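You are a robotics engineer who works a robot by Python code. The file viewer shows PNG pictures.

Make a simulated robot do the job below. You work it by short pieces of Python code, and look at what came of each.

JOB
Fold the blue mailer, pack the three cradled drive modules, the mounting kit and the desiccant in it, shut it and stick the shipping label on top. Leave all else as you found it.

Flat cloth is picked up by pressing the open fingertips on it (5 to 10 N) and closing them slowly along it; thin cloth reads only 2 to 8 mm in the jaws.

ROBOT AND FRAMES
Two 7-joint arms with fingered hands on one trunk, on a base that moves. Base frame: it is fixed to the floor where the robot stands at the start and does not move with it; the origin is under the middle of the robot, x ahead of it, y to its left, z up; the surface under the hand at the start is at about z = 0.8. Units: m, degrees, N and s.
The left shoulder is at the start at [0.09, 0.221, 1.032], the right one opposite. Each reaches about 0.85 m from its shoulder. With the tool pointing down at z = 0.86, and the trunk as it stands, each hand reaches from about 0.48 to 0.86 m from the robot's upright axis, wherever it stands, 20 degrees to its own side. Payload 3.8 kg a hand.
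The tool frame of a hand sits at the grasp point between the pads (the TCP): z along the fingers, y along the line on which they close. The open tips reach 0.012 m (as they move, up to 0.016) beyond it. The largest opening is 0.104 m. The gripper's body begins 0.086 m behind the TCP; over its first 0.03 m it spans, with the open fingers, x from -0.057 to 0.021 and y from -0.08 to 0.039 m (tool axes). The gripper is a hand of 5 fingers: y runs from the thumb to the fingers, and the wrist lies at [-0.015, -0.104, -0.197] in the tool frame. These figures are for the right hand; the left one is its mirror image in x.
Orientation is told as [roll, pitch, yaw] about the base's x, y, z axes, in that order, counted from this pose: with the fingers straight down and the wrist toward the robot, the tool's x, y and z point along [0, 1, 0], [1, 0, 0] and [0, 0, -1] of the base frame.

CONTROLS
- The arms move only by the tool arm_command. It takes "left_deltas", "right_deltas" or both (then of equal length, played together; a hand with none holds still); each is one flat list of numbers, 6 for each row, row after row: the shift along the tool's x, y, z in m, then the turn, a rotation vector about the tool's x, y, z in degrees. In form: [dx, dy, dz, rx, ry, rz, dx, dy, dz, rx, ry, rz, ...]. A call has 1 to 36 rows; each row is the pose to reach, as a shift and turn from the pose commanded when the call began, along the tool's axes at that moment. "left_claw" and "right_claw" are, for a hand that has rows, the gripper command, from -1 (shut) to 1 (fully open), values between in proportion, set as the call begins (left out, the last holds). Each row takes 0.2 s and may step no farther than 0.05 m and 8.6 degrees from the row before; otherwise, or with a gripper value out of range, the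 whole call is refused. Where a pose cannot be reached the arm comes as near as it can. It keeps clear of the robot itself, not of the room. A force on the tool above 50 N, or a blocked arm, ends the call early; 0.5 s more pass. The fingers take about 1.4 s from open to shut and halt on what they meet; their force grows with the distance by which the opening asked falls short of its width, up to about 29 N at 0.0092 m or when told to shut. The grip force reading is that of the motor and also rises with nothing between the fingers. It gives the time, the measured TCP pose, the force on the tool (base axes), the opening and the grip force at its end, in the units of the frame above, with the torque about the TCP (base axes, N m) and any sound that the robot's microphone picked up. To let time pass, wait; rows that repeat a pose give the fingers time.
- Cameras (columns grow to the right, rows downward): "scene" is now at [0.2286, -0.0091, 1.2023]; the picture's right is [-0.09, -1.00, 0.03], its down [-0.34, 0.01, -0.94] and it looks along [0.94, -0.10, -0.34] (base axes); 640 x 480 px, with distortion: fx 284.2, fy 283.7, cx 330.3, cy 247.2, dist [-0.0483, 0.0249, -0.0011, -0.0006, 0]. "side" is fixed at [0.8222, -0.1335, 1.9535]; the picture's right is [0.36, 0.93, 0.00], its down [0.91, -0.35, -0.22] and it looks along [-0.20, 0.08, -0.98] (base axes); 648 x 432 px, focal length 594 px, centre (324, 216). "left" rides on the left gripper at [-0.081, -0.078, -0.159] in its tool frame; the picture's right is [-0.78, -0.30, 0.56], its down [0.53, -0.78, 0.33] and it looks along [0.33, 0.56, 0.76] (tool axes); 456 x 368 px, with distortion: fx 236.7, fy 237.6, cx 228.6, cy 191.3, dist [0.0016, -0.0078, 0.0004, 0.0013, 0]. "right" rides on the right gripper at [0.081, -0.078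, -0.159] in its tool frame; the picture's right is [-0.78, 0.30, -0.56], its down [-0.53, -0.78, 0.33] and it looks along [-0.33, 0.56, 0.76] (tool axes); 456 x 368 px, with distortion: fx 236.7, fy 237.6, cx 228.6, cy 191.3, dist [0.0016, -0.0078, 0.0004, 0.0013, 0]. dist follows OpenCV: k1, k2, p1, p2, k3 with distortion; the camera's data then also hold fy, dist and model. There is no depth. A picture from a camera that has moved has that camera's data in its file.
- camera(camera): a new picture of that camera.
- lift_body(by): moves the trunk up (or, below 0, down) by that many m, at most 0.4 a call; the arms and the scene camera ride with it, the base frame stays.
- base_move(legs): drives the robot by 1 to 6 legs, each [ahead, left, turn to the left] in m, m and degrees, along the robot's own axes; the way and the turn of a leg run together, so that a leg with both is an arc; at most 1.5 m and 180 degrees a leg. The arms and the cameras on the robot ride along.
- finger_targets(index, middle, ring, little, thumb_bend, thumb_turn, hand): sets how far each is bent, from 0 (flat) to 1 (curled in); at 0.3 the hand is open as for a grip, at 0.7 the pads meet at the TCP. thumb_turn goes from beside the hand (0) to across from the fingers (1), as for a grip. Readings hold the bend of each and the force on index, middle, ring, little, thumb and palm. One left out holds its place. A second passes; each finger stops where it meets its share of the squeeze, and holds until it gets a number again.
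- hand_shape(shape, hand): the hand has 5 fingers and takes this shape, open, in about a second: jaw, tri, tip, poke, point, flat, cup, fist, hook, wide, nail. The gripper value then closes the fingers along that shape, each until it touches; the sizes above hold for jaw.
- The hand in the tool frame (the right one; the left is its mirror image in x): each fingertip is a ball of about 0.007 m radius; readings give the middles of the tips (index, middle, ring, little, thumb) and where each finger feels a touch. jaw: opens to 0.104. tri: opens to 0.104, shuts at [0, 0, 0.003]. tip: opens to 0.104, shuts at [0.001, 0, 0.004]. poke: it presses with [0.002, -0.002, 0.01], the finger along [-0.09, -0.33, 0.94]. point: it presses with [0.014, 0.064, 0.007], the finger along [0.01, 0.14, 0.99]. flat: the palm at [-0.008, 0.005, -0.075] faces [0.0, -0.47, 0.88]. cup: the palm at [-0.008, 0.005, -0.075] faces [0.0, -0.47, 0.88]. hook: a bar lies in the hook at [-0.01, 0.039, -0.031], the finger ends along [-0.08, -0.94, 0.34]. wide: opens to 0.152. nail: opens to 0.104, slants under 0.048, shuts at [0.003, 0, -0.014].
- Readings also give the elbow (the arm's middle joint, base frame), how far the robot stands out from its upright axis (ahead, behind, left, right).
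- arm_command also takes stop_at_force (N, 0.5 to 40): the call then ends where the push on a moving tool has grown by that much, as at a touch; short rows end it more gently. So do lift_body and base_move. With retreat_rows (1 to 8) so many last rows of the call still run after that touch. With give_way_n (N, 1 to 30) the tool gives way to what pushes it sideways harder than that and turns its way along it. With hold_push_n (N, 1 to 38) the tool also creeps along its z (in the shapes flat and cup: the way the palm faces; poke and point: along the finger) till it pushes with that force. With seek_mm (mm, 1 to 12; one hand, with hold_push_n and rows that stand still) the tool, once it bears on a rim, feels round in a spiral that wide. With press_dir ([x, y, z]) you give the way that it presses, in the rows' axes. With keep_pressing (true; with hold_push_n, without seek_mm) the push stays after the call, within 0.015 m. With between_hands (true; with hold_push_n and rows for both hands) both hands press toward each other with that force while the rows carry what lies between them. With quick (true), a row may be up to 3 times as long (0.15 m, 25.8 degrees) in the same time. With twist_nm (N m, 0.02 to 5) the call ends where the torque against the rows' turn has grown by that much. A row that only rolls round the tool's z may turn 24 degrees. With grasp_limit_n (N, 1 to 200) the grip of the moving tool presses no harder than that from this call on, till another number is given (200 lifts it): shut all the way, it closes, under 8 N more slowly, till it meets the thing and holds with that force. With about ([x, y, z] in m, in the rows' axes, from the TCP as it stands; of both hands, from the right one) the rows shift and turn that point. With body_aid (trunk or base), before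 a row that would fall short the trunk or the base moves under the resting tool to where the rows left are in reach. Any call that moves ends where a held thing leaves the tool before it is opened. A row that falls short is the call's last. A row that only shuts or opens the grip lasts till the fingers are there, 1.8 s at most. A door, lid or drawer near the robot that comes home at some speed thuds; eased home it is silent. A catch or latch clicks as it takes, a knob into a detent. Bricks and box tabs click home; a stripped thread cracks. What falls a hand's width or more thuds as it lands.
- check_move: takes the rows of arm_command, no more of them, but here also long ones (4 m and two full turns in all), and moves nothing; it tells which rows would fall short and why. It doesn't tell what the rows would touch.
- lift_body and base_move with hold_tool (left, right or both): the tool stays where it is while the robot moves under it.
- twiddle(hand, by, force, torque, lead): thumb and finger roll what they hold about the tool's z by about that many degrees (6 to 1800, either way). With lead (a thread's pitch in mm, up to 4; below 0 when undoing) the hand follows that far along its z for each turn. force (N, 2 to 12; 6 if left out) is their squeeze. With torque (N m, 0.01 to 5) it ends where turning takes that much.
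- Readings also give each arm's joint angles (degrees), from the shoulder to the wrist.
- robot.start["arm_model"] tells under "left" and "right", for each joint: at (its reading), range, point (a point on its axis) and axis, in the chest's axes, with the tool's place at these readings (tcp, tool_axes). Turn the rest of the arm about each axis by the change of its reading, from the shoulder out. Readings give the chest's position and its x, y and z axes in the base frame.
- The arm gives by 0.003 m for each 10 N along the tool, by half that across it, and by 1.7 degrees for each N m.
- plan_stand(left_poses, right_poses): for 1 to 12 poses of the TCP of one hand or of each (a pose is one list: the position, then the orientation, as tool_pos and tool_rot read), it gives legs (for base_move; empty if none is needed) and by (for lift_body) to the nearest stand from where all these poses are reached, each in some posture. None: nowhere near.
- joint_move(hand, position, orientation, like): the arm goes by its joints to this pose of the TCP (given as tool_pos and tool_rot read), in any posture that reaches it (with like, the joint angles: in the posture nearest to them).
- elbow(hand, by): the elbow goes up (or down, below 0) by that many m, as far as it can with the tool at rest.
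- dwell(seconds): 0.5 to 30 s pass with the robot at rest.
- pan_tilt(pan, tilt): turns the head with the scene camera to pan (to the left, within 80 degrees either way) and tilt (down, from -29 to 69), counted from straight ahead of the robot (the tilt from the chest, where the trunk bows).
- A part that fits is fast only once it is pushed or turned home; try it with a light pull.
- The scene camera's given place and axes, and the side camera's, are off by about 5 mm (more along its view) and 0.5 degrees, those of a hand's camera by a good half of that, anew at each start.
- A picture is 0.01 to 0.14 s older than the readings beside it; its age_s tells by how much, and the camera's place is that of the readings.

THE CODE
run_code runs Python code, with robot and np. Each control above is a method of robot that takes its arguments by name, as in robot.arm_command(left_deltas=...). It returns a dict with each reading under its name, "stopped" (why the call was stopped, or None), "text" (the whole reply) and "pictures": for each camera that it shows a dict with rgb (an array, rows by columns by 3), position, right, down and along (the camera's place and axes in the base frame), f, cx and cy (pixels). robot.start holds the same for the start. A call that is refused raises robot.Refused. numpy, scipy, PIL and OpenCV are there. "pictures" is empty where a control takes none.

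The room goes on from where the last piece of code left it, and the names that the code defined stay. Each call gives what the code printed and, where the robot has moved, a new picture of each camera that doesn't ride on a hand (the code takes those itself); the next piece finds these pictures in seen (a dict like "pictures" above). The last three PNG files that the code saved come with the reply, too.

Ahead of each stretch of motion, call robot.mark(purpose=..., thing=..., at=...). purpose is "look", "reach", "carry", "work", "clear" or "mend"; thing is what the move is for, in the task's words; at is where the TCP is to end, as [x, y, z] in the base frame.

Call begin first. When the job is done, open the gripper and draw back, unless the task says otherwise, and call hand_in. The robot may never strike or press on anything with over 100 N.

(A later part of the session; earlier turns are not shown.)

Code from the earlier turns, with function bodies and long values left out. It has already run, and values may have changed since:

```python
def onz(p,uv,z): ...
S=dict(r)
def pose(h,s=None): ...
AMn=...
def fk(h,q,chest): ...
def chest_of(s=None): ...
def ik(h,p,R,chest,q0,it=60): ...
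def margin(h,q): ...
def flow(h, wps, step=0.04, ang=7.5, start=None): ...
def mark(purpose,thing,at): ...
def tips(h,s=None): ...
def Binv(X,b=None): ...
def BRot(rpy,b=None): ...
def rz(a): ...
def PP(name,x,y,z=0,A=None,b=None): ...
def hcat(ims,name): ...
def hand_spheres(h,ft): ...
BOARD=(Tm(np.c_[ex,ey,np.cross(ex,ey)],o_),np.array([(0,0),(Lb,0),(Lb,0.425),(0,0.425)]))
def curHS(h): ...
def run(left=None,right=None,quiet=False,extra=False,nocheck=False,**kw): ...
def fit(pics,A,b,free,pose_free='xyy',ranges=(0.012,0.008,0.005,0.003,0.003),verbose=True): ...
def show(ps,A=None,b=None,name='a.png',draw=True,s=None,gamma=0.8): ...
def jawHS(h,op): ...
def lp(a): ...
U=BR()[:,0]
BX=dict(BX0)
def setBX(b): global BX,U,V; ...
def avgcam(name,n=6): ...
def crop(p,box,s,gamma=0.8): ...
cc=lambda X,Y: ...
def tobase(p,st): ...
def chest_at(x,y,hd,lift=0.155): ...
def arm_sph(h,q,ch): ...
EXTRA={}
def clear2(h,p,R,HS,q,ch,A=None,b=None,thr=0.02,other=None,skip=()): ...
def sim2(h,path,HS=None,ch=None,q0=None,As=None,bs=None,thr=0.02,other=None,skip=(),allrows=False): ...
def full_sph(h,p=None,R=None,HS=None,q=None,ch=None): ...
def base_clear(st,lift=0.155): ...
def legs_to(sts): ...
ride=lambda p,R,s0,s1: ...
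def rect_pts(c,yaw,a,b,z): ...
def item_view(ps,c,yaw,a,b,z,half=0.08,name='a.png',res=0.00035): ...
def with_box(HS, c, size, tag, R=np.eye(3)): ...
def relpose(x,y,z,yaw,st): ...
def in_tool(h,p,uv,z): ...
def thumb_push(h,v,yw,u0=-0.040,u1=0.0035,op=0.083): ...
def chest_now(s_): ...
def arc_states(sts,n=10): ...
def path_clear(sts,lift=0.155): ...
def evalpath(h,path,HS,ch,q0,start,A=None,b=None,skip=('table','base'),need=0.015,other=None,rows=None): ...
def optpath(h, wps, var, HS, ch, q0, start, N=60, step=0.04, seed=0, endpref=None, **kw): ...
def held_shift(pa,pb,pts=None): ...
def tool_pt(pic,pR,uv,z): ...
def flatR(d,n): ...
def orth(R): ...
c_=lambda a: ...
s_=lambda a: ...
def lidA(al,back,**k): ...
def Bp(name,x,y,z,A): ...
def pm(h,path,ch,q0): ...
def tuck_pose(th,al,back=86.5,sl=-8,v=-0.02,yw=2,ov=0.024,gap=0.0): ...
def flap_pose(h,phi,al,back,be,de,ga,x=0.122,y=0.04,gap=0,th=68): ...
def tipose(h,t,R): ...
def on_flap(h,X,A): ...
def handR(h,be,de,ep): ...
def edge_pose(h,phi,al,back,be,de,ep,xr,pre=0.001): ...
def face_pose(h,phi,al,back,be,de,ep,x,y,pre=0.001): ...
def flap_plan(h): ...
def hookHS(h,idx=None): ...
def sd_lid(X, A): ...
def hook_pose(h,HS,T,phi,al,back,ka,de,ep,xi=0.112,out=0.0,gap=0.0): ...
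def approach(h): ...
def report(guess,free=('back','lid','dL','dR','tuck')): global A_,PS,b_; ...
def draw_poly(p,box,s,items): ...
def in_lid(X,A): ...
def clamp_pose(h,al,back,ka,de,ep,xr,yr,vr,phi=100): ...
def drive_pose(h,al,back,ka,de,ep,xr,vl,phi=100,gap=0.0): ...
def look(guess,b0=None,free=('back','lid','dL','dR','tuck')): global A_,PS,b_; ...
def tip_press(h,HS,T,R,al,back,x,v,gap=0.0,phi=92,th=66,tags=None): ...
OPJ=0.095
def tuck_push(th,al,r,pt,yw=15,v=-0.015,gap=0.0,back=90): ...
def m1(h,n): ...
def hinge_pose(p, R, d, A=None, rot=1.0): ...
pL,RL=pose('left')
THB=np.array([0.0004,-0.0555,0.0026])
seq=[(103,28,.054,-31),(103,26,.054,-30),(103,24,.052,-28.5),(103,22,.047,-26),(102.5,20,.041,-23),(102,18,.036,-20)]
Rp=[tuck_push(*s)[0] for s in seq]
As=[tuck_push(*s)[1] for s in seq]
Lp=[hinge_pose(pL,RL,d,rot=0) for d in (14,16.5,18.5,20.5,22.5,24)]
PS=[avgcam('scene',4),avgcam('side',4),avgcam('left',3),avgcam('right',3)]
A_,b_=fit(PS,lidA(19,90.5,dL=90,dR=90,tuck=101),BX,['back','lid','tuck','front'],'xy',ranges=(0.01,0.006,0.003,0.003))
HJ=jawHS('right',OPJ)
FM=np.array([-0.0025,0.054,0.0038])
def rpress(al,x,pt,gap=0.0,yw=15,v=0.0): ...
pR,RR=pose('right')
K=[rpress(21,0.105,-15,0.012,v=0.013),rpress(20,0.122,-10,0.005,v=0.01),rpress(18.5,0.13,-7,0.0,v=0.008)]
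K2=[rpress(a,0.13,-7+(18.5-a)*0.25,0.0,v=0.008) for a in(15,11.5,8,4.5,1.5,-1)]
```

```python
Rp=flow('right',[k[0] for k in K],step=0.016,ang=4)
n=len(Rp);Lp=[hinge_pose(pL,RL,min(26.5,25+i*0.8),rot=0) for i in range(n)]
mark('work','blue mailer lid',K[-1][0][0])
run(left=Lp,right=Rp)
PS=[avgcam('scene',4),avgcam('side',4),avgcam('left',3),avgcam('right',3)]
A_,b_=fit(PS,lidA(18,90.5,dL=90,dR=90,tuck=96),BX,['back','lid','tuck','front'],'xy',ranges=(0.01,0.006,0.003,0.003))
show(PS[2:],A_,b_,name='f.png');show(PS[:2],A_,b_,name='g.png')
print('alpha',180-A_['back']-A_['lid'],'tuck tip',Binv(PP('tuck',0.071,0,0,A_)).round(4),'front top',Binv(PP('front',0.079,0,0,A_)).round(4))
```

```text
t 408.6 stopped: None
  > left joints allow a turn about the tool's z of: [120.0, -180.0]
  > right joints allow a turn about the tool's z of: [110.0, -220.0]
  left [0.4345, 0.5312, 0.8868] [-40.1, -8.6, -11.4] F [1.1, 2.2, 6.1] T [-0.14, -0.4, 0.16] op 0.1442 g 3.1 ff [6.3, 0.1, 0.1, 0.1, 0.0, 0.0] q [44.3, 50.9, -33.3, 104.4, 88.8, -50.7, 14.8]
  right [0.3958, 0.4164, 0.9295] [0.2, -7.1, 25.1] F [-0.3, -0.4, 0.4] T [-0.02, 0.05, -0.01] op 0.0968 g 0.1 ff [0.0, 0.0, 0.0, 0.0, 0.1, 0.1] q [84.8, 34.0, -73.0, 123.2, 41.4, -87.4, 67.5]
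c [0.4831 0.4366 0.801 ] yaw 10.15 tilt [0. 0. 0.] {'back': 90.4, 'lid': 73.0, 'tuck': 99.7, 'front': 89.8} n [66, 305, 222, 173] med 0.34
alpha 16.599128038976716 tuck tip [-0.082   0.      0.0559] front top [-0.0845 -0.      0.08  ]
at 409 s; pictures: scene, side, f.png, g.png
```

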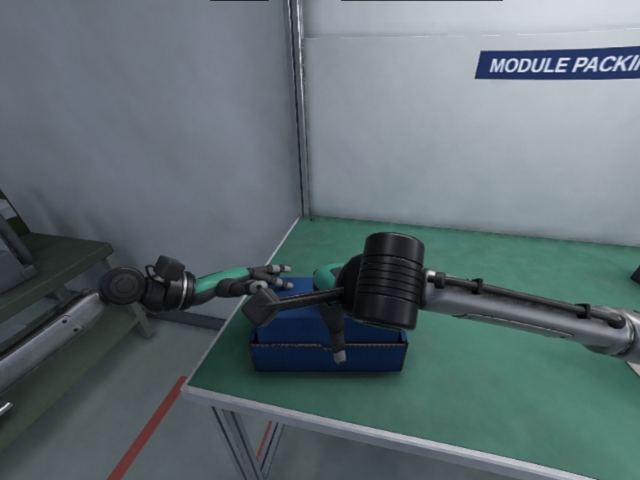

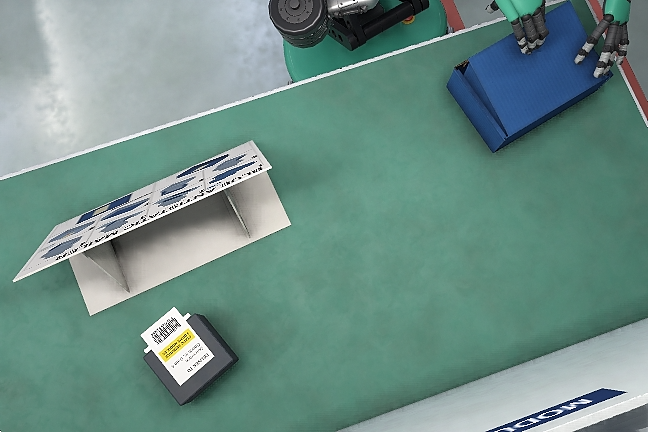

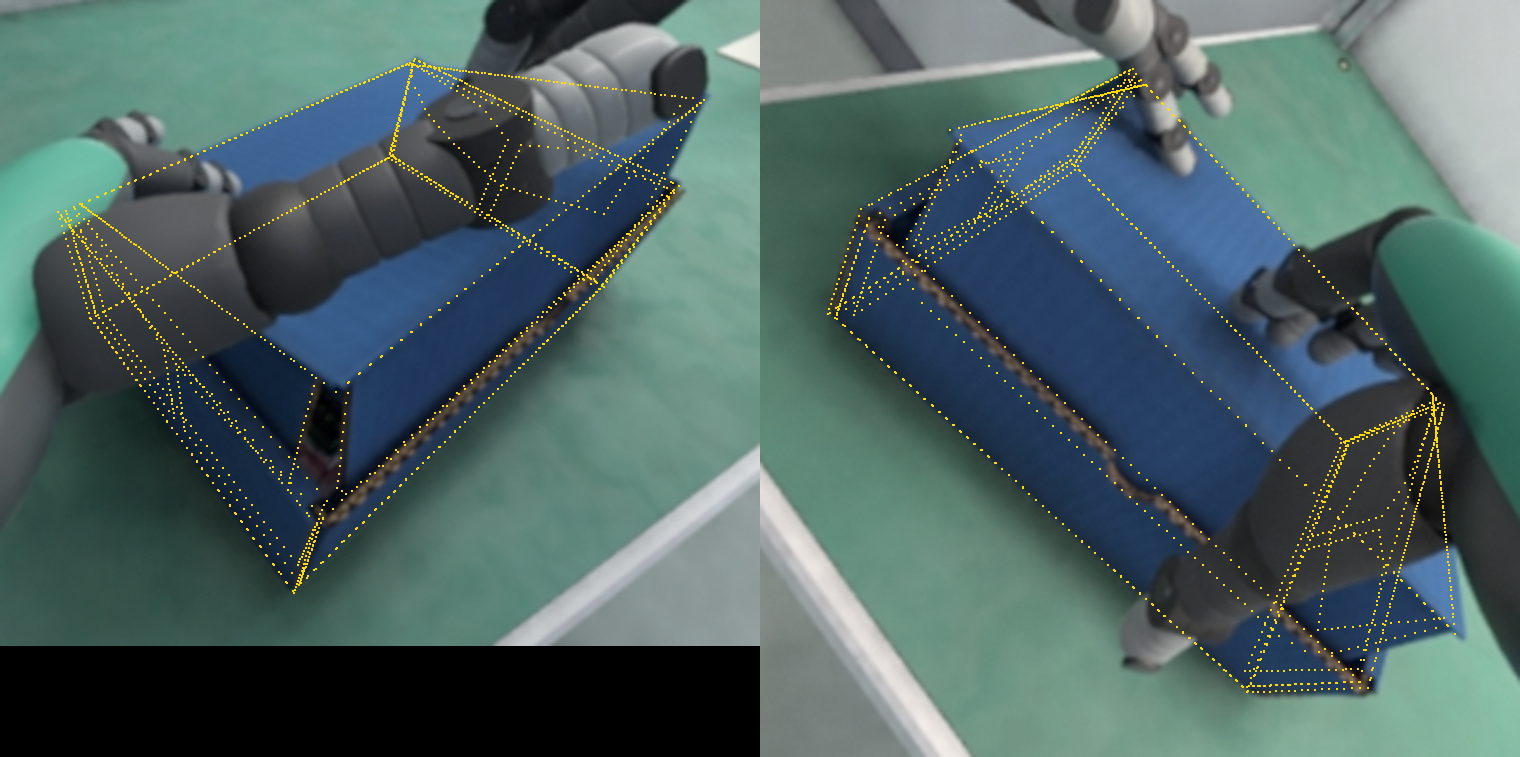

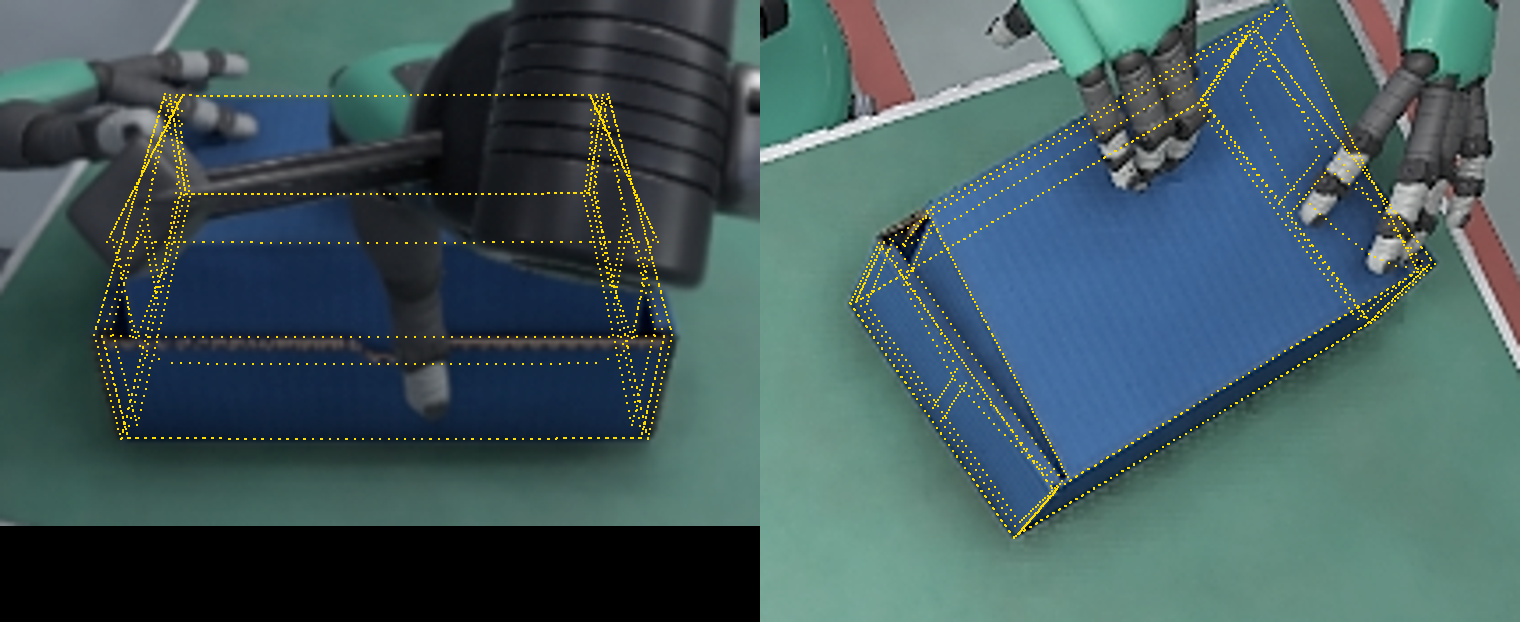

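```python
K2=[rpress(a,0.13,-7+(18.5-a)*0.25,0.0,v=0.008) for a in(16,13,10,7,4.5,2,0,-1.5)]
Rp=[k[0] for k in K2]
mark('work','blue mailer lid',Rp[-1][0])
r=run(right=Rp,stop_at_force=12,extra=True)
print(r['text'][-400:])
PS=[avgcam('scene',4),avgcam('side',4),avgcam('left',3),avgcam('right',3)]
X=pose('right')[0]+pose('right')[1]@FM;print('finger',Binv(X).round(4))
al=np.degrees(np.arcsin((Binv(X)[2]-0.0892)/0.13));print('alpha by finger',al)
A_,b_=fit(PS,lidA(al,90.5,dL=90,dR=90,tuck=90+al*0.6,front=86.5),BX,['back','lid','tuck','front'],'xy',ranges=(0.006,0.004,0.003,0.003))
show(PS[2:],A_,b_,name='f.png');show(PS[:2],A_,b_,name='g.png')
print('alpha',180-A_['back']-A_['lid'],S['left_finger forces'])
```

```text
t 410.9 stopped: None
  > right joints allow a turn about the tool's z of: [110.0, -220.0]
  right [0.3881, 0.4148, 0.8884] [-0.1, -2.3, 25.2] F [1.5, 0.7, 2.5] T [0.01, -0.14, 0.04] op 0.0947 g 0.0 ff [0.1, 2.3, 0.1, 0.1, 0.0, 0.0] q [81.6, 33.3, -75.1, 121.2, 41.2, -86.7, 67.1]
    bend [0.33, 0.33, 0.33, 0.33, 0.34, 0.99] tips [[0.0058, 0.0552, 0.0035], [-0.0106, 0.0545, 0.0033], [-0.0275, 0.0552, 0.0001], [-0.043, 0.0555, -0.0185], [0.0005, -0.0554, 0.003]]
6.7, 67.1]
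right_elbow: [0.2939, 0.0297, 1.0226]
right joints allow a turn about the tool's z of: [110.0, -220.0]
trunk travel left (down, up): [-0.184, 0.272]
robot x, y, heading: [-0.0837, 0.3253, 10.7]
stands out: [0.657, 0.39, 0.517, 0.416]
chest position: [-0.0543, 0.3313, 1.109]
chest axes: [[0.965, 0.178, -0.1928], [-0.1814, 0.9834, 0.0], [0.1895, 0.035, 0.9812]]
head pan, tilt: [0.1, 22.0]
finger [-0.0449  0.0076  0.0858]
alpha by finger -1.5098992930425053
c [0.4834 0.4364 0.801 ] yaw 10.13 tilt [0. 0. 0.] {'back': 92.6, 'lid': 88.3, 'tuck': 97.3, 'front': 89.8} n [49, 338, 300, 200] med 0.48
alpha -0.8849973366950934 [0.0, 0.0, 0.0, 0.0, 0.0, 0.0]
at 411 s; pictures: scene, side, f.png, g.png
```

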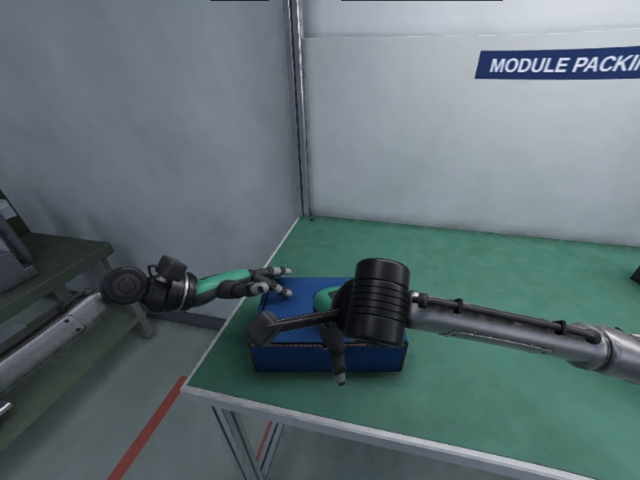

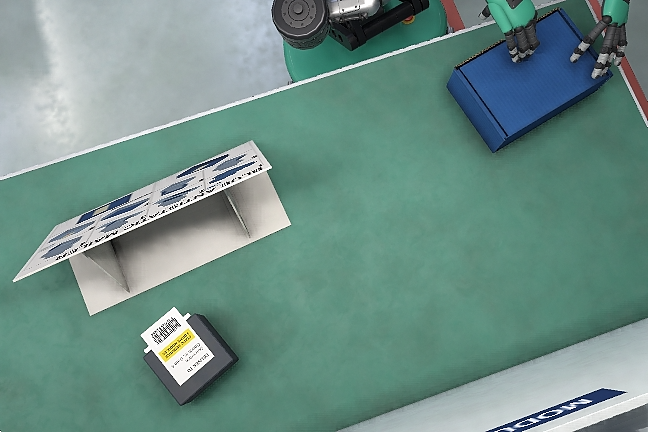

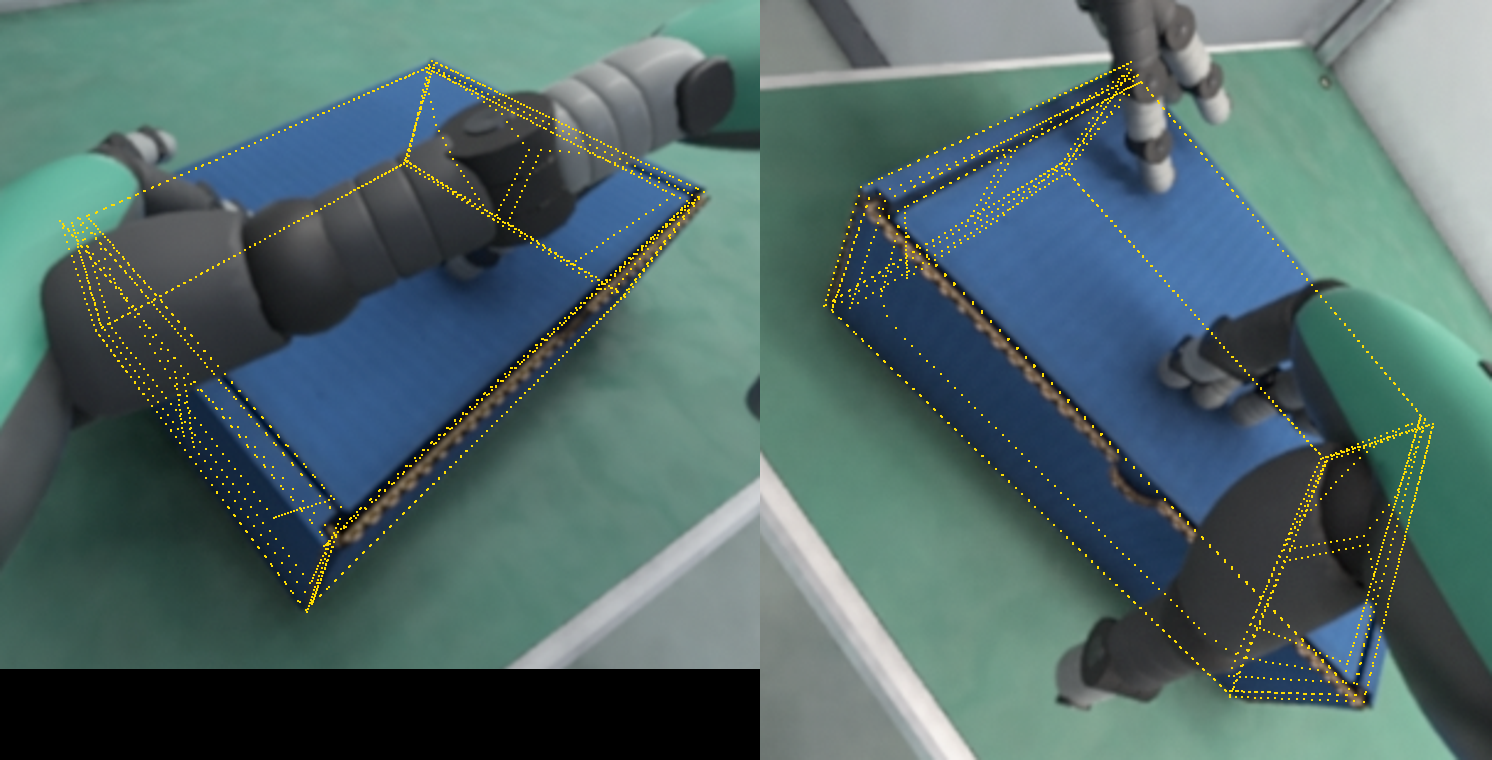

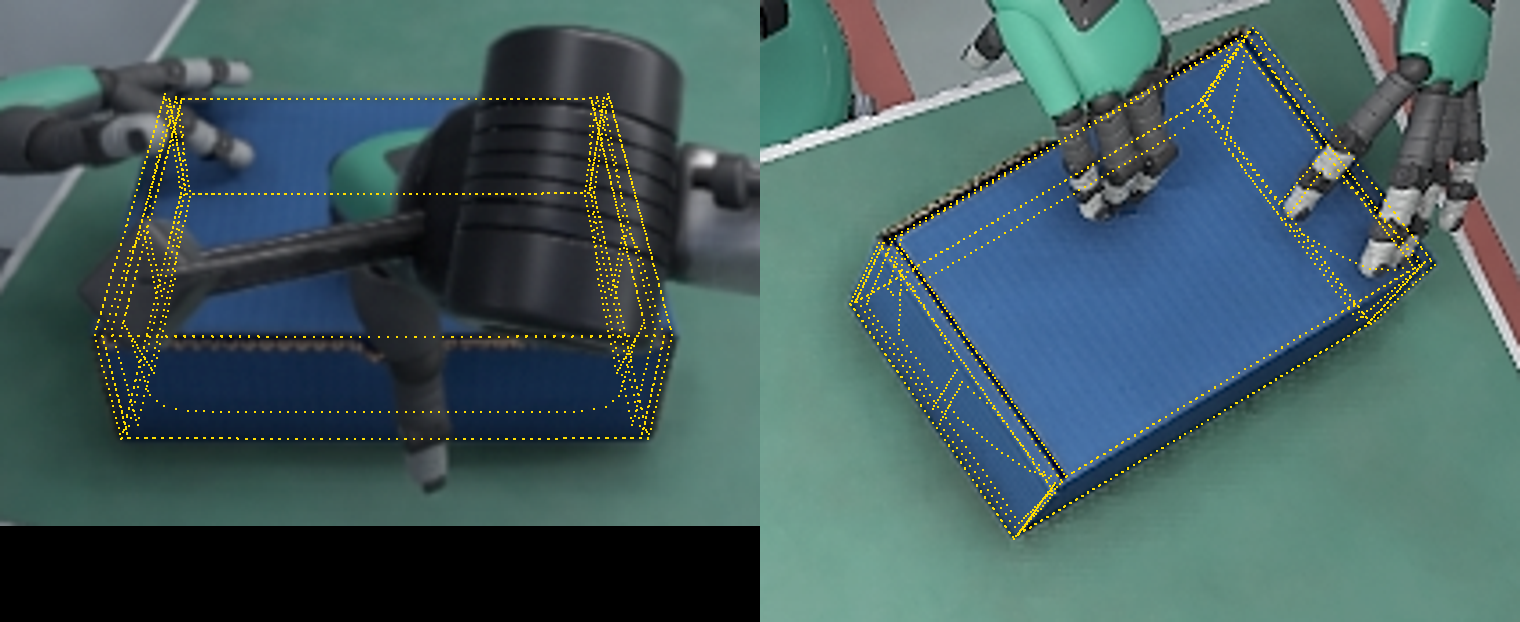

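```python
p,R=pose('right')
Rp=[(p+np.array([0,0,-d]),R) for d in(0.002,0.004,0.006)]
mark('work','blue mailer lid',Rp[-1][0])
r=run(right=Rp,stop_at_force=5,extra=True)
print([l for l in r['text'].split('\n') if 'heard' in l or 'stop' in l])
X=pose('right')[0]+pose('right')[1]@FM;print('finger',Binv(X).round(4))
```

```text
t 412.2 stopped: stopped in row 3 (right hand): the force on the tool changed by as much as was asked; the commanded pose now lies on the row's line, as far along as the tool got
  > right joints allow a turn about the tool's z of: [110.0, -220.0]
  > stopped in row 3 (right hand): the force on the tool changed by as much as was asked; the commanded pose now lies on the row's line, as far along as the tool got
  right [0.3889, 0.4168, 0.8871] [0.0, -2.6, 25.1] F [-0.2, 0.7, 3.2] T [0.05, -0.15, 0.03] op 0.0967 g 0.0 ff [0.1, 2.8, 0.0, 0.1, 0.0, 0.0] q [81.9, 33.6, -76.1, 121.6, 40.8, -86.1, 67.9]
    bend [0.33, 0.33, 0.33, 0.33, 0.33, 0.98] tips [[0.0058, 0.0552, 0.0035], [-0.0111, 0.0555, 0.0034], [-0.0275, 0.0552, 0.0001], [-0.043, 0.0555, -0.0185], [-0.0001, -0.0562, 0.0034]]
["stopped in row 3 (right hand): the force on the tool changed by as much as was asked; the commanded pose now lies on the row's line, as far along as the tool got"]
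finger [-0.0437  0.0094  0.0848]
at 412 s; pictures: scene, side
```

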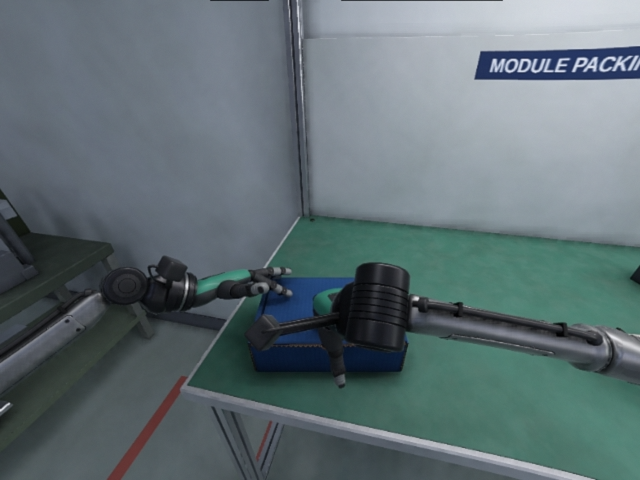

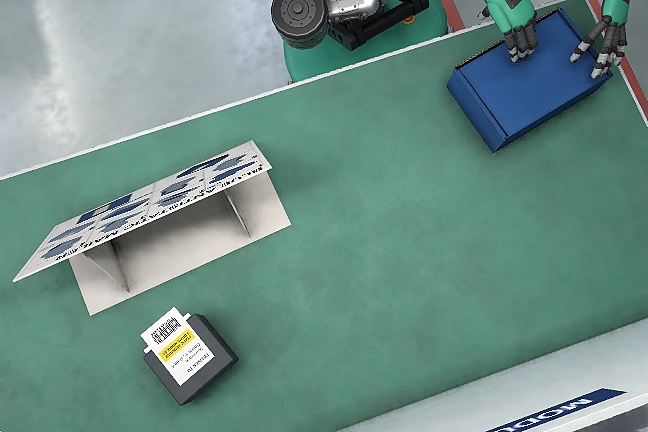

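```python
p,R=pose('right');pl,Rl=pose('left')
Rp=[(p+np.array([0,0,d])-U*0*d,R) for d in(0.006,0.016,0.032,0.05)]
Lp=[(pl+np.array([0,0,d]),Rl) for d in(0.008,0.02,0.035,0.05)]
mark('clear','blue mailer lid',Rp[-1][0])
r=run(left=Lp,right=Rp)
PS=[avgcam('scene',4),avgcam('side',4),avgcam('left',3),avgcam('right',3)]
for al in(8,0):
    A_,b_=fit(PS,lidA(al,90.5,dL=90,dR=90,tuck=90+al*0.6,front=86.5),BX,['back','lid','front'],'xy',ranges=(0.008,0.004,0.003,0.003));print('alpha',180-A_['back']-A_['lid'])
hcat([crop(PS[2],(0,0,456,368),2),crop(PS[3],(0,0,456,368),2)]).save('f.png');show(PS[:2],A_,b_,name='g.png')
```

```text
t 413.4 stopped: None
  > left joints allow a turn about the tool's z of: [120.0, -190.0]
  > right joints allow a turn about the tool's z of: [140.0, -220.0]
  left [0.4324, 0.5299, 0.9334] [-39.9, -7.6, -11.8] F [-0.1, 0.3, -0.2] T [-0.01, -0.01, -0.01] op 0.1423 g 0.0 ff [0.1, 0.0, 0.0, 0.1, 0.0, 0.1] q [49.8, 51.1, -32.4, 105.8, 89.2, -56.3, 20.1]
  right [0.3878, 0.416, 0.9369] [0.0, -2.4, 25.2] F [-0.1, 0.0, 1.1] T [0.0, 0.03, -0.01] op 0.0967 g 0.0 ff [0.1, 0.0, 0.1, 0.1, 0.0, 0.1] q [85.9, 32.2, -70.9, 121.4, 47.4, -91.0, 66.0]
c [0.4836 0.4362 0.801 ] yaw 10.23 tilt [0. 0. 0.] {'back': 90.7, 'lid': 82.7, 'front': 89.4} n [97, 324, 176, 172] med 0.58
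alpha 6.5448714383933435
c [0.4836 0.4367 0.801 ] yaw 10.17 tilt [0. 0. 0.] {'back': 92.7, 'lid': 89.2, 'front': 89.0} n [129, 367, 231, 221] med 0.66
alpha -1.8390932653798728
Traceback (most recent call last):
  File "code245", line 9, in <module>
    hcat([crop(PS[2],(0,0,456,368),2),crop(PS[3],(0,0,456,368),2)]).save('f.png');show(PS[:2],A_,b_,name='g.png')
    ~~~~^^^^^^^^^^^^^^^^^^^^^^^^^^^^^^^^^^^^^^^^^^^^^^^^^^^^^^^^^^^
TypeError: hcat() missing 1 required positional argument: 'name'
at 413 s; pictures: scene, side
```

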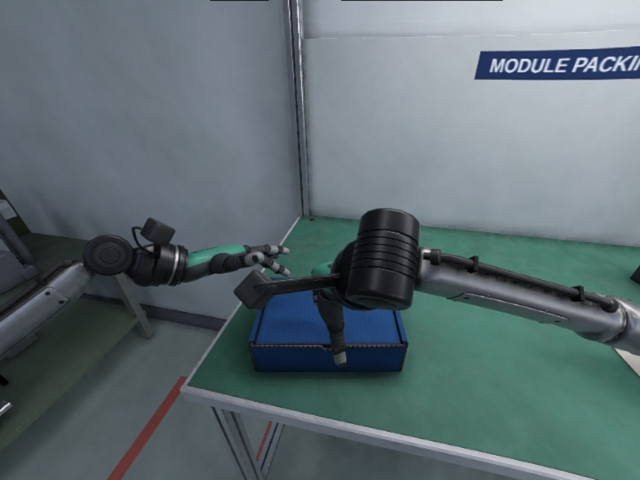

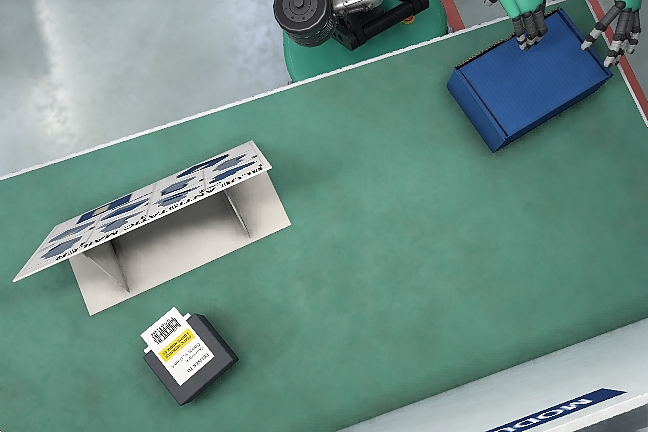

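```python
hcat([crop(PS[2],(0,0,456,368),2,gamma=0.7),crop(PS[3],(0,0,456,368),2,gamma=0.7)],'f.png')
sd=avgcam('side',8)
hcat([crop(sd,(125,290,255,420),7),crop(sd,(430,0,630,160),5)],'g.png')
```

```text
at 413 s; pictures: f.png, g.png
```

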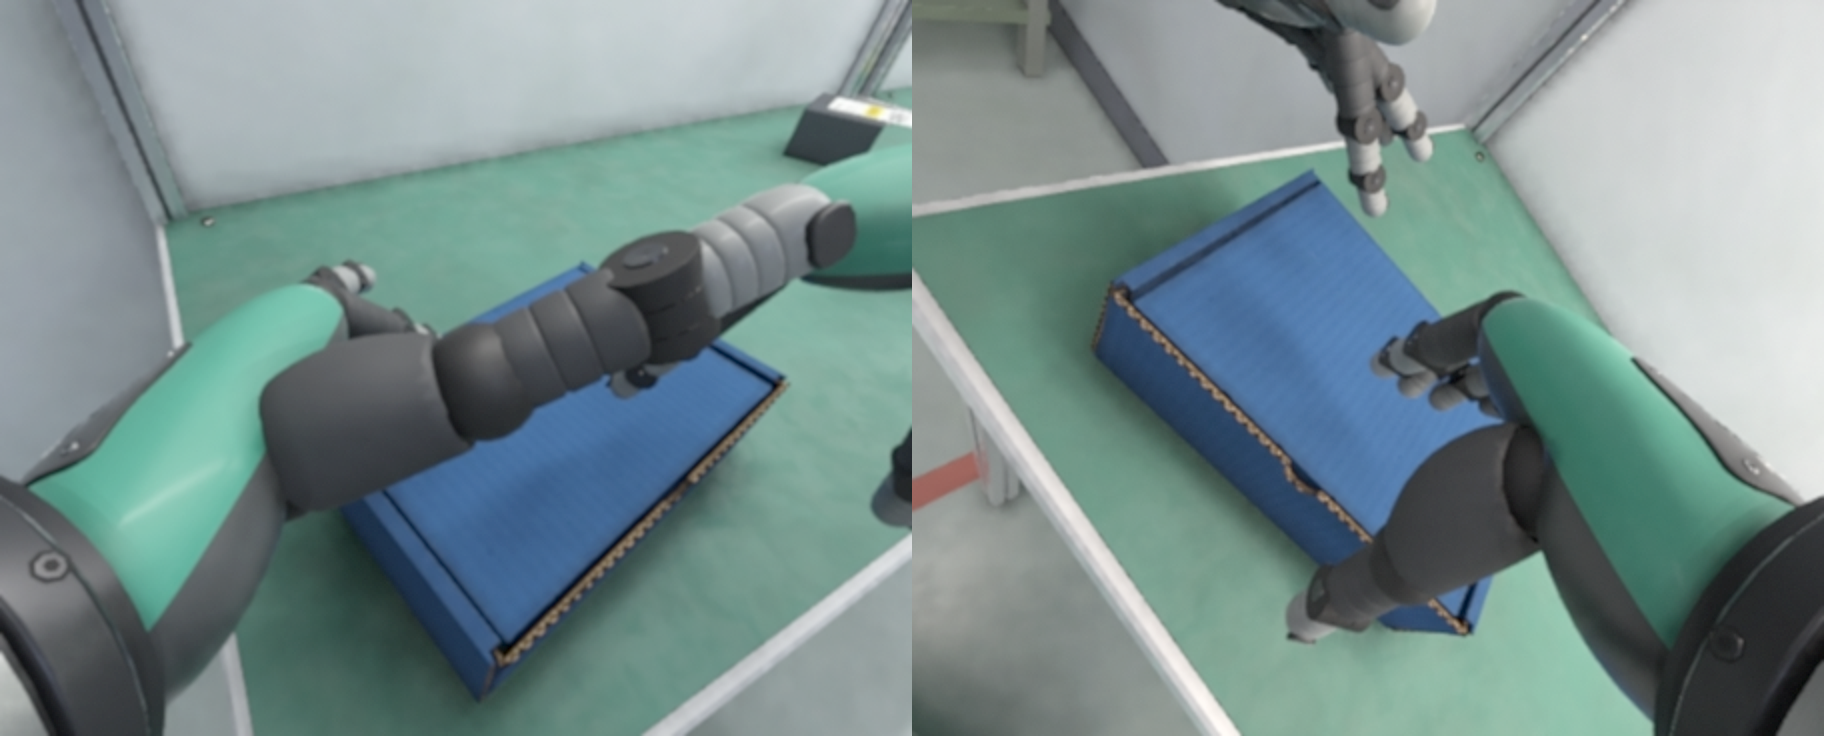

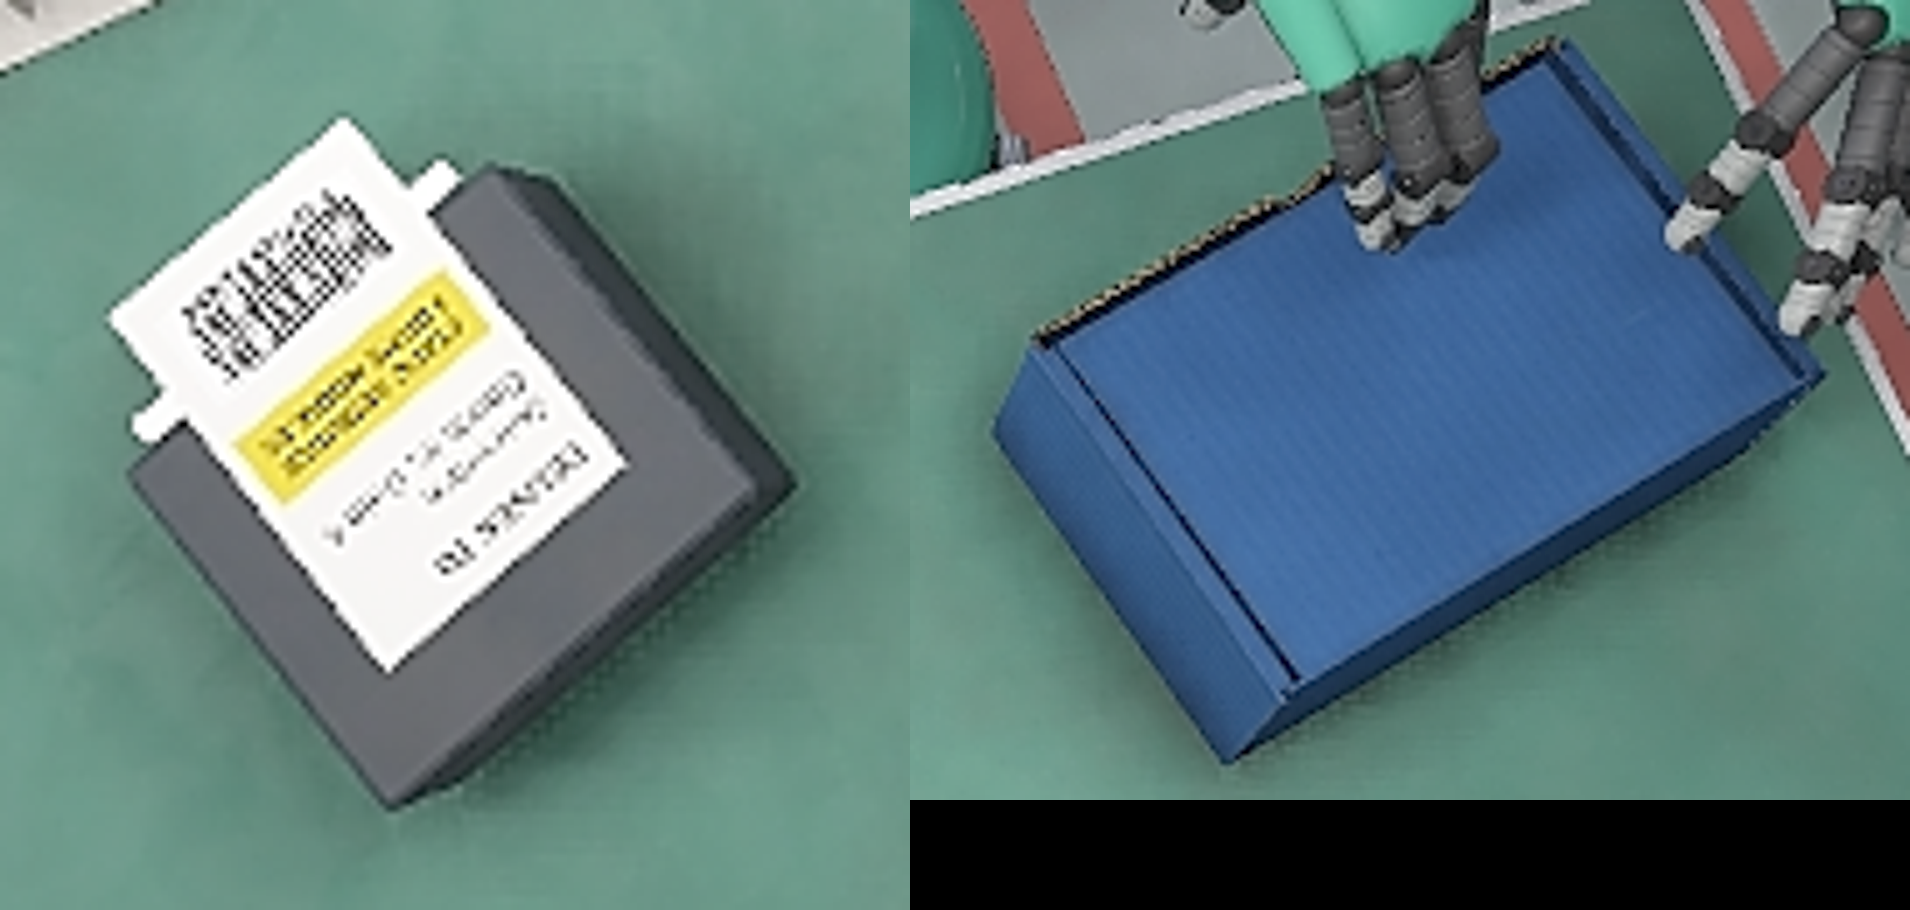

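```python
g1=onz(sd,np.array([[250,236],[129,290]],float),0.802);print(g1.round(3))
Tb=BOARD[0]
for k,g in enumerate(g1):
    s=(g-Tb[:3,3])@Tb[:3,1];a=Tb[:3,3]+Tb[:3,1]*s;top=a+Tb[:3,0]*0.26
    ex=(g-a)/np.linalg.norm(g-a);ey=np.array([0,0,1.]);ex=ex-ey*(ex@ey);ex/=np.linalg.norm(ex);T=np.eye(4);T[:3,:3]=np.c_[ex,ey,np.cross(ex,ey)];T[:3,3]=a
    EXTRA['gus%d'%k]=(T,np.array([[0,0],[(g-a)@ex,0],[(top-a)@ex,(top-a)@ey]]))
LC=np.array([0.7288,-0.3736,0.8755]);LY=20.0
def Lb(s,t,dz=0): return LC+rz(LY)@np.array([-0.0575+s,0.0383-t,dz])   # s from near edge, t from left edge
def pinchR(psi,tau=0,rho=0,up=False):
    z=rz(psi)@np.array([c_(tau),0,-s_(tau)]);y=rz(psi)@np.array([-s_(tau),0,-c_(tau)])*(-1 if up else 1);R=np.c_[np.cross(y,z),y,z];return R@rz(rho)
HC=jawHS('left',0.02)
rng=np.random.default_rng(0);res=[]
rg=AMn['left']['rg'];import time;t0=time.time()
for it in range(2500):
    st=(rng.uniform(-0.05,0.06),rng.uniform(-0.15,0.25),rng.uniform(-55,10));lift=rng.choice([0.0,0.07,0.155])
    psi=rng.uniform(-95,-45);R=pinchR(psi);p=Lb(0.011,0.018);ch=chest_at(*st,lift)
    q,e=ik('left',p,R,ch,rng.uniform(rg[:,0]*0.8,rg[:,1]*0.8),it=30)
    if e>1e-3: continue
    m=margin('left',q).min()
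    if m<8: continue
    o=clear2('left',p,R,HC,q,ch,A_,b_,0.03,None,('disp',));c=min([v[1] for v in o.values()]+[0.06])
    res.append((min(m,30)+min(c,0.04)*1000,m,c,np.round(st,2),lift,psi,q.round(),fk('left',q,ch)[2][3].round(2),o))
    if time.time()-t0>50:break
res.sort(key=lambda r:-r[0]);print(it,len(res))
for r in res[:25]:print('m%.0f c%.0f'%(r[1],r[2]*1000),r[3],r[4],'psi %.0f'%r[5],r[6],r[7],{k:(str(v[0]),round(v[1]*1000)) for k,v in r[8].items()})
```

```text
[[ 0.574 -0.192  0.802]
 [ 0.59  -0.445  0.802]]
2499 389
m61 c27 [ -0.03  -0.11 -35.17] 0.0 psi -82 [ 71.  50. -47.  83. -90.  53. -30.] [0.44 0.08 0.93] {'board': ('forearm', 31), 'table': ('ring1', 27)}
m33 c27 [ -0.     0.06 -35.23] 0.0 psi -94 [  83.   11.  -33.   43. -106.   64.  -50.] [0.45 0.06 0.94] {'board': ('forearm', 45), 'table': ('ring1', 27)}
m37 c27 [ -0.01  -0.15 -32.83] 0.0 psi -91 [ 67.  47. -38.  80.  95. -64. 135.] [0.44 0.06 0.91] {'board': ('forearm', 44), 'table': ('ring1', 27)}
m33 c27 [ -0.04   0.01 -34.81] 0.0 psi -91 [ 90.  24. -60.  43. -77.  57. -53.] [0.43 0.06 0.97] {'board': ('forearm', 31), 'table': ('ring1', 27)}
m37 c27 [ -0.01  -0.04 -29.53] 0.0 psi -91 [102.  32. -91.  61. 127. -43. 129.] [0.47 0.09 1.01] {'board': ('forearm', 45), 'table': ('ring1', 27)}
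m46 c27 [ -0.03  -0.13 -48.12] 0.07 psi -94 [ 53.  66. -44.  74. 118. -52. 117.] [0.44 0.06 1.02] {'board': ('forearm', 28), 'table': ('ring1', 27)}
m44 c27 [  0.03  -0.03 -29.08] 0.07 psi -92 [ 86.  25. -85.  54. -59.  41. -56.] [0.48 0.09 1.04] {'board': ('forearm', 44), 'table': ('ring1', 27)}
m56 c27 [ -0.    -0.04 -42.22] 0.07 psi -91 [ 81.  48. -79.  66. -60.  40. -54.] [0.48 0.09 1.04] {'board': ('forearm', 44), 'table': ('ring1', 27)}
m63 c27 [ -0.02  -0.03 -40.34] 0.0 psi -89 [ 96.  51. -82.  73. -64.  42. -42.] [0.48 0.1  1.  ] {'board': ('forearm', 49), 'table': ('ring1', 27)}
m41 c27 [  0.03  -0.09 -33.52] 0.0 psi -87 [ 112.   53. -106.   90.  -58.   30.  -36.] [0.51 0.12 1.04] {'board': ('forearm', 51), 'table': ('ring1', 27)}
m35 c27 [  0.01   0.07 -43.27] 0.0 psi -95 [ 74.  23. -29.  59.  73. -66. 137.] [0.48 0.08 0.91] {'table': ('ring1', 27)}
m36 c27 [ -0.04  -0.   -31.5 ] 0.0 psi -88 [ 90.  21. -62.  46. 100. -54. 132.] [0.43 0.07 0.97] {'board': ('forearm', 31), 'table': ('ring1', 27)}
m48 c27 [  0.03  -0.04 -51.23] 0.07 psi -93 [ 92.  68. -99.  83. -46.  30. -58.] [0.52 0.1  1.08] {'board': ('forearm', 54), 'table': ('ring1', 27)}
m33 c27 [  0.06  -0.09 -11.08] 0.0 psi -84 [  78.   10.  -55.   72. -103.   58.  -29.] [0.46 0.09 0.91] {'board': ('forearm', 47), 'table': ('ring1', 27)}
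m35 c27 [ -0.05   0.06 -41.94] 0.0 psi -88 [  80.   21.  -30.   45. -107.   63.  -47.] [0.42 0.05 0.93] {'board': ('forearm', 29), 'table': ('ring1', 27)}
m60 c27 [ -0.    -0.04 -50.01] 0.0 psi -95 [ 70.  67. -50.  84. -70.  51. -44.] [0.5  0.1  0.97] {'table': ('ring1', 27)}
m34 c27 [  0.    -0.12 -43.08] 0.07 psi -94 [ 102.   62. -113.   76.  -28.   36.  -76.] [0.49 0.07 1.1 ] {'board': ('forearm', 29), 'table': ('ring1', 27)}
m65 c27 [  0.03   0.03 -49.19] 0.07 psi -88 [ 59.  45. -44.  75. -96.  45. -32.] [0.5  0.11 0.98] {'board': ('forearm', 59), 'table': ('ring1', 27)}
m34 c27 [  0.05   0.08 -47.65] 0.07 psi -91 [ 53.  17. -13.  67.  55. -64. 138.] [0.46 0.08 0.92] {'board': ('forearm', 55), 'table': ('ring1', 27)}
m61 c27 [  0.04   0.01 -38.66] 0.0 psi -92 [ 76.  39. -51.  78. -93.  54. -31.] [0.52 0.11 0.93] {'table': ('ring1', 27)}
m32 c27 [ -0.02   0.02 -28.64] 0.0 psi -86 [  85.    9.  -44.   43. -102.   58.  -44.] [0.42 0.06 0.95] {'board': ('forearm', 29), 'table': ('ring1', 27)}
m46 c27 [ -0.01  -0.02 -49.87] 0.07 psi -93 [  48.   32.   -6.   67. -109.   69.  -53.] [0.42 0.04 0.93] {'board': ('forearm', 31), 'table': ('ring1', 27)}
m55 c27 [ -0.     0.04 -38.19] 0.0 psi -86 [ 98.  36. -85.  65. -71.  38. -32.] [0.49 0.11 1.  ] {'board': ('forearm', 50), 'table': ('ring1', 27)}
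m58 c27 [ -0.    -0.11 -46.53] 0.07 psi -84 [ 45.  62. -36.  86. -84.  43. -38.] [0.45 0.09 0.99] {'board': ('forearm', 33), 'table': ('ring1', 27)}
m47 c27 [  0.01   0.09 -54.13] 0.07 psi -91 [ 68.  41. -49.  57. -87.  46. -43.] [0.49 0.1  0.99] {'board': ('forearm', 54), 'table': ('ring1', 27)}
at 413 s; pictures: none, as the robot has not moved
```

```python
Aclosed=lidA(-1.5,90.5,dL=90,dR=90,tuck=90,front=87);A_=Aclosed;setBX({**BX,'c':np.array([0.4835,0.4364,0.801]),'yaw':10.17});b_=BX
TIPF=lambda op:np.array([[-0.001,0.007+op/2,0.004],[0.011,-0.012,-0.04],[0.027,-0.012,-0.043],[0.042,-0.014,-0.05],[-0.001,-0.007-op/2,0.004]])
HT=hand_spheres('left',TIPF(0.02))
print('lift now',S['trunk travel left (down, up)'],chest_of()[0],chest_at(*S['robot x, y, heading'],0.07)[0])
res=[];t0=time.time()
for it in range(4000):
    st=(rng.uniform(0.0,0.07),rng.uniform(-0.08,0.15),rng.uniform(-55,-20));psi=-70
    R=pinchR(psi);p=Lb(0.010,0.015);ch=chest_now(st)
    q,e=ik('left',p,R,ch,np.array([70,40,rng.uniform(-100,-20),70,-80,45,-30.]),it=30)
    if e>1e-3: continue
    m=margin('left',q).min()
    if m<15: continue
    o=clear2('left',p,R,HT,q,ch,A_,b_,0.05,None,('disp','table'));c=min([v[1] for v in o.values()]+[0.08]);bc=base_clear(st,0.07)
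    res.append((min(m,35)+min(c,0.05)*1000+min(bc[1],0.05)*500+st[1]*30+st[2]*0.1,m,c,np.round(st,3),np.round(bc,3),q.round(),fk('left',q,ch)[2][3].round(2),o))
    if time.time()-t0>25:break
res.sort(key=lambda r:-r[0]);print(it,len(res))
for r in res[:14]:print('m%.0f c%.0f'%(r[1],r[2]*1000),r[3],r[4],r[5],r[6],{k:(str(v[0]),round(v[1]*1000)) for k,v in r[7].items()})
```

```text
lift now [-0.185, 0.271] [-0.0545  0.3313  1.1093] [-0.0587  0.33    1.1158]
2040 1828
m35 c-8 [  0.      0.062 -31.878] [0.365 0.078] [  80.   12.  -68.   47. -109.   35.  -11.] [0.43 0.09 1.01] {'board': ('forearm', 1), 'plate': ('ring1', 40), 'gus0': ('wrist', -8)}
m37 c-6 [  0.002  -0.028 -21.749] [0.405 0.08 ] [  80.   14.  -73.   57. -103.   36.  -14.] [0.42 0.09 1.  ] {'board': ('forearm', -3), 'plate': ('ring1', 40), 'gus0': ('wrist', -6)}
m34 c-7 [  0.      0.061 -31.916] [0.367 0.078] [  77.   11.  -62.   48. -113.   38.  -12.] [0.42 0.09 1.  ] {'board': ('forearm', 1), 'plate': ('ring1', 40), 'gus0': ('wrist', -7)}
m34 c-7 [  0.001   0.06  -31.635] [0.367 0.077] [  77.   11.  -62.   48. -113.   37.  -12.] [0.42 0.09 1.  ] {'board': ('forearm', 1), 'plate': ('ring1', 40), 'gus0': ('wrist', -7)}
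m35 c-7 [  0.014  -0.029 -21.639] [0.399 0.068] [  72.   12.  -59.   61. -116.   42.  -13.] [0.42 0.09 0.97] {'board': ('forearm', 1), 'plate': ('ring1', 40), 'gus0': ('wrist', -7)}
m35 c-8 [  0.004   0.025 -27.456] [0.386 0.075] [  79.   12.  -69.   52. -108.   36.  -10.] [0.43 0.09 1.  ] {'board': ('forearm', 1), 'plate': ('ring1', 40), 'gus0': ('wrist', -8)}
m34 c-9 [  0.007   0.11  -38.061] [0.332 0.072] [  79.   12.  -64.   44. -114.   36.   -7.] [0.44 0.1  1.  ] {'board': ('forearm', 4), 'plate': ('ring1', 40), 'gus0': ('wrist', -9)}
m37 c-7 [  0.006  -0.008 -24.505] [0.408 0.074] [  76.   14.  -65.   58. -111.   39.  -11.] [0.42 0.09 0.99] {'board': ('forearm', 1), 'plate': ('ring1', 40), 'gus0': ('wrist', -7)}
m37 c-8 [  0.003   0.012 -26.466] [0.396 0.076] [  80.   14.  -72.   55. -106.   35.  -10.] [0.43 0.1  1.01] {'board': ('forearm', 1), 'plate': ('ring1', 40), 'gus0': ('wrist', -8)}
m41 c-7 [  0.    -0.05 -22.14] [0.385 0.08 ] [  76.   18.  -68.   63. -107.   38.  -13.] [0.42 0.09 0.99] {'board': ('forearm', -1), 'plate': ('ring1', 40), 'gus0': ('wrist', -7)}
m38 c-9 [  0.002   0.055 -31.989] [0.372 0.076] [  80.   15.  -71.   51. -108.   34.   -8.] [0.44 0.1  1.01] {'board': ('forearm', 4), 'plate': ('ring1', 40), 'gus0': ('wrist', -9)}
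m38 c-9 [  0.003   0.075 -35.047] [0.36  0.074] [  77.   15.  -64.   51. -114.   37.   -7.] [0.44 0.1  1.  ] {'board': ('forearm', 6), 'plate': ('ring1', 40), 'gus0': ('wrist', -9)}
m36 c-8 [  0.014   0.031 -29.159] [0.383 0.064] [  72.   13.  -58.   57. -120.   41.   -9.] [0.43 0.1  0.98] {'board': ('forearm', 7), 'plate': ('ring1', 40), 'gus0': ('wrist', -8)}
m38 c-9 [  0.004   0.038 -30.621] [0.384 0.074] [  76.   15.  -64.   55. -114.   38.   -8.] [0.43 0.1  0.99] {'board': ('forearm', 5), 'plate': ('ring1', 40), 'gus0': ('wrist', -9)}
at 413 s; pictures: none, as the robot has not moved
```

```python
I=crop(sd,(40,130,300,330),6,gamma=0.8);I.save('f.png')
sc=avgcam('scene',6);crop(sc,(520,230,640,400),6,gamma=0.7).save('g.png')
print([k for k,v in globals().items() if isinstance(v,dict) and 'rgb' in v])
```

```text
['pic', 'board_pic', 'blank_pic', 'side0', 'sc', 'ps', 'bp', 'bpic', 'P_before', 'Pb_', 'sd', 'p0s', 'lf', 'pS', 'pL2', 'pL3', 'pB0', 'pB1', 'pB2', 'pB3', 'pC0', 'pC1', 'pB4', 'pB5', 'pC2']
at 413 s; pictures: f.png, g.png
```

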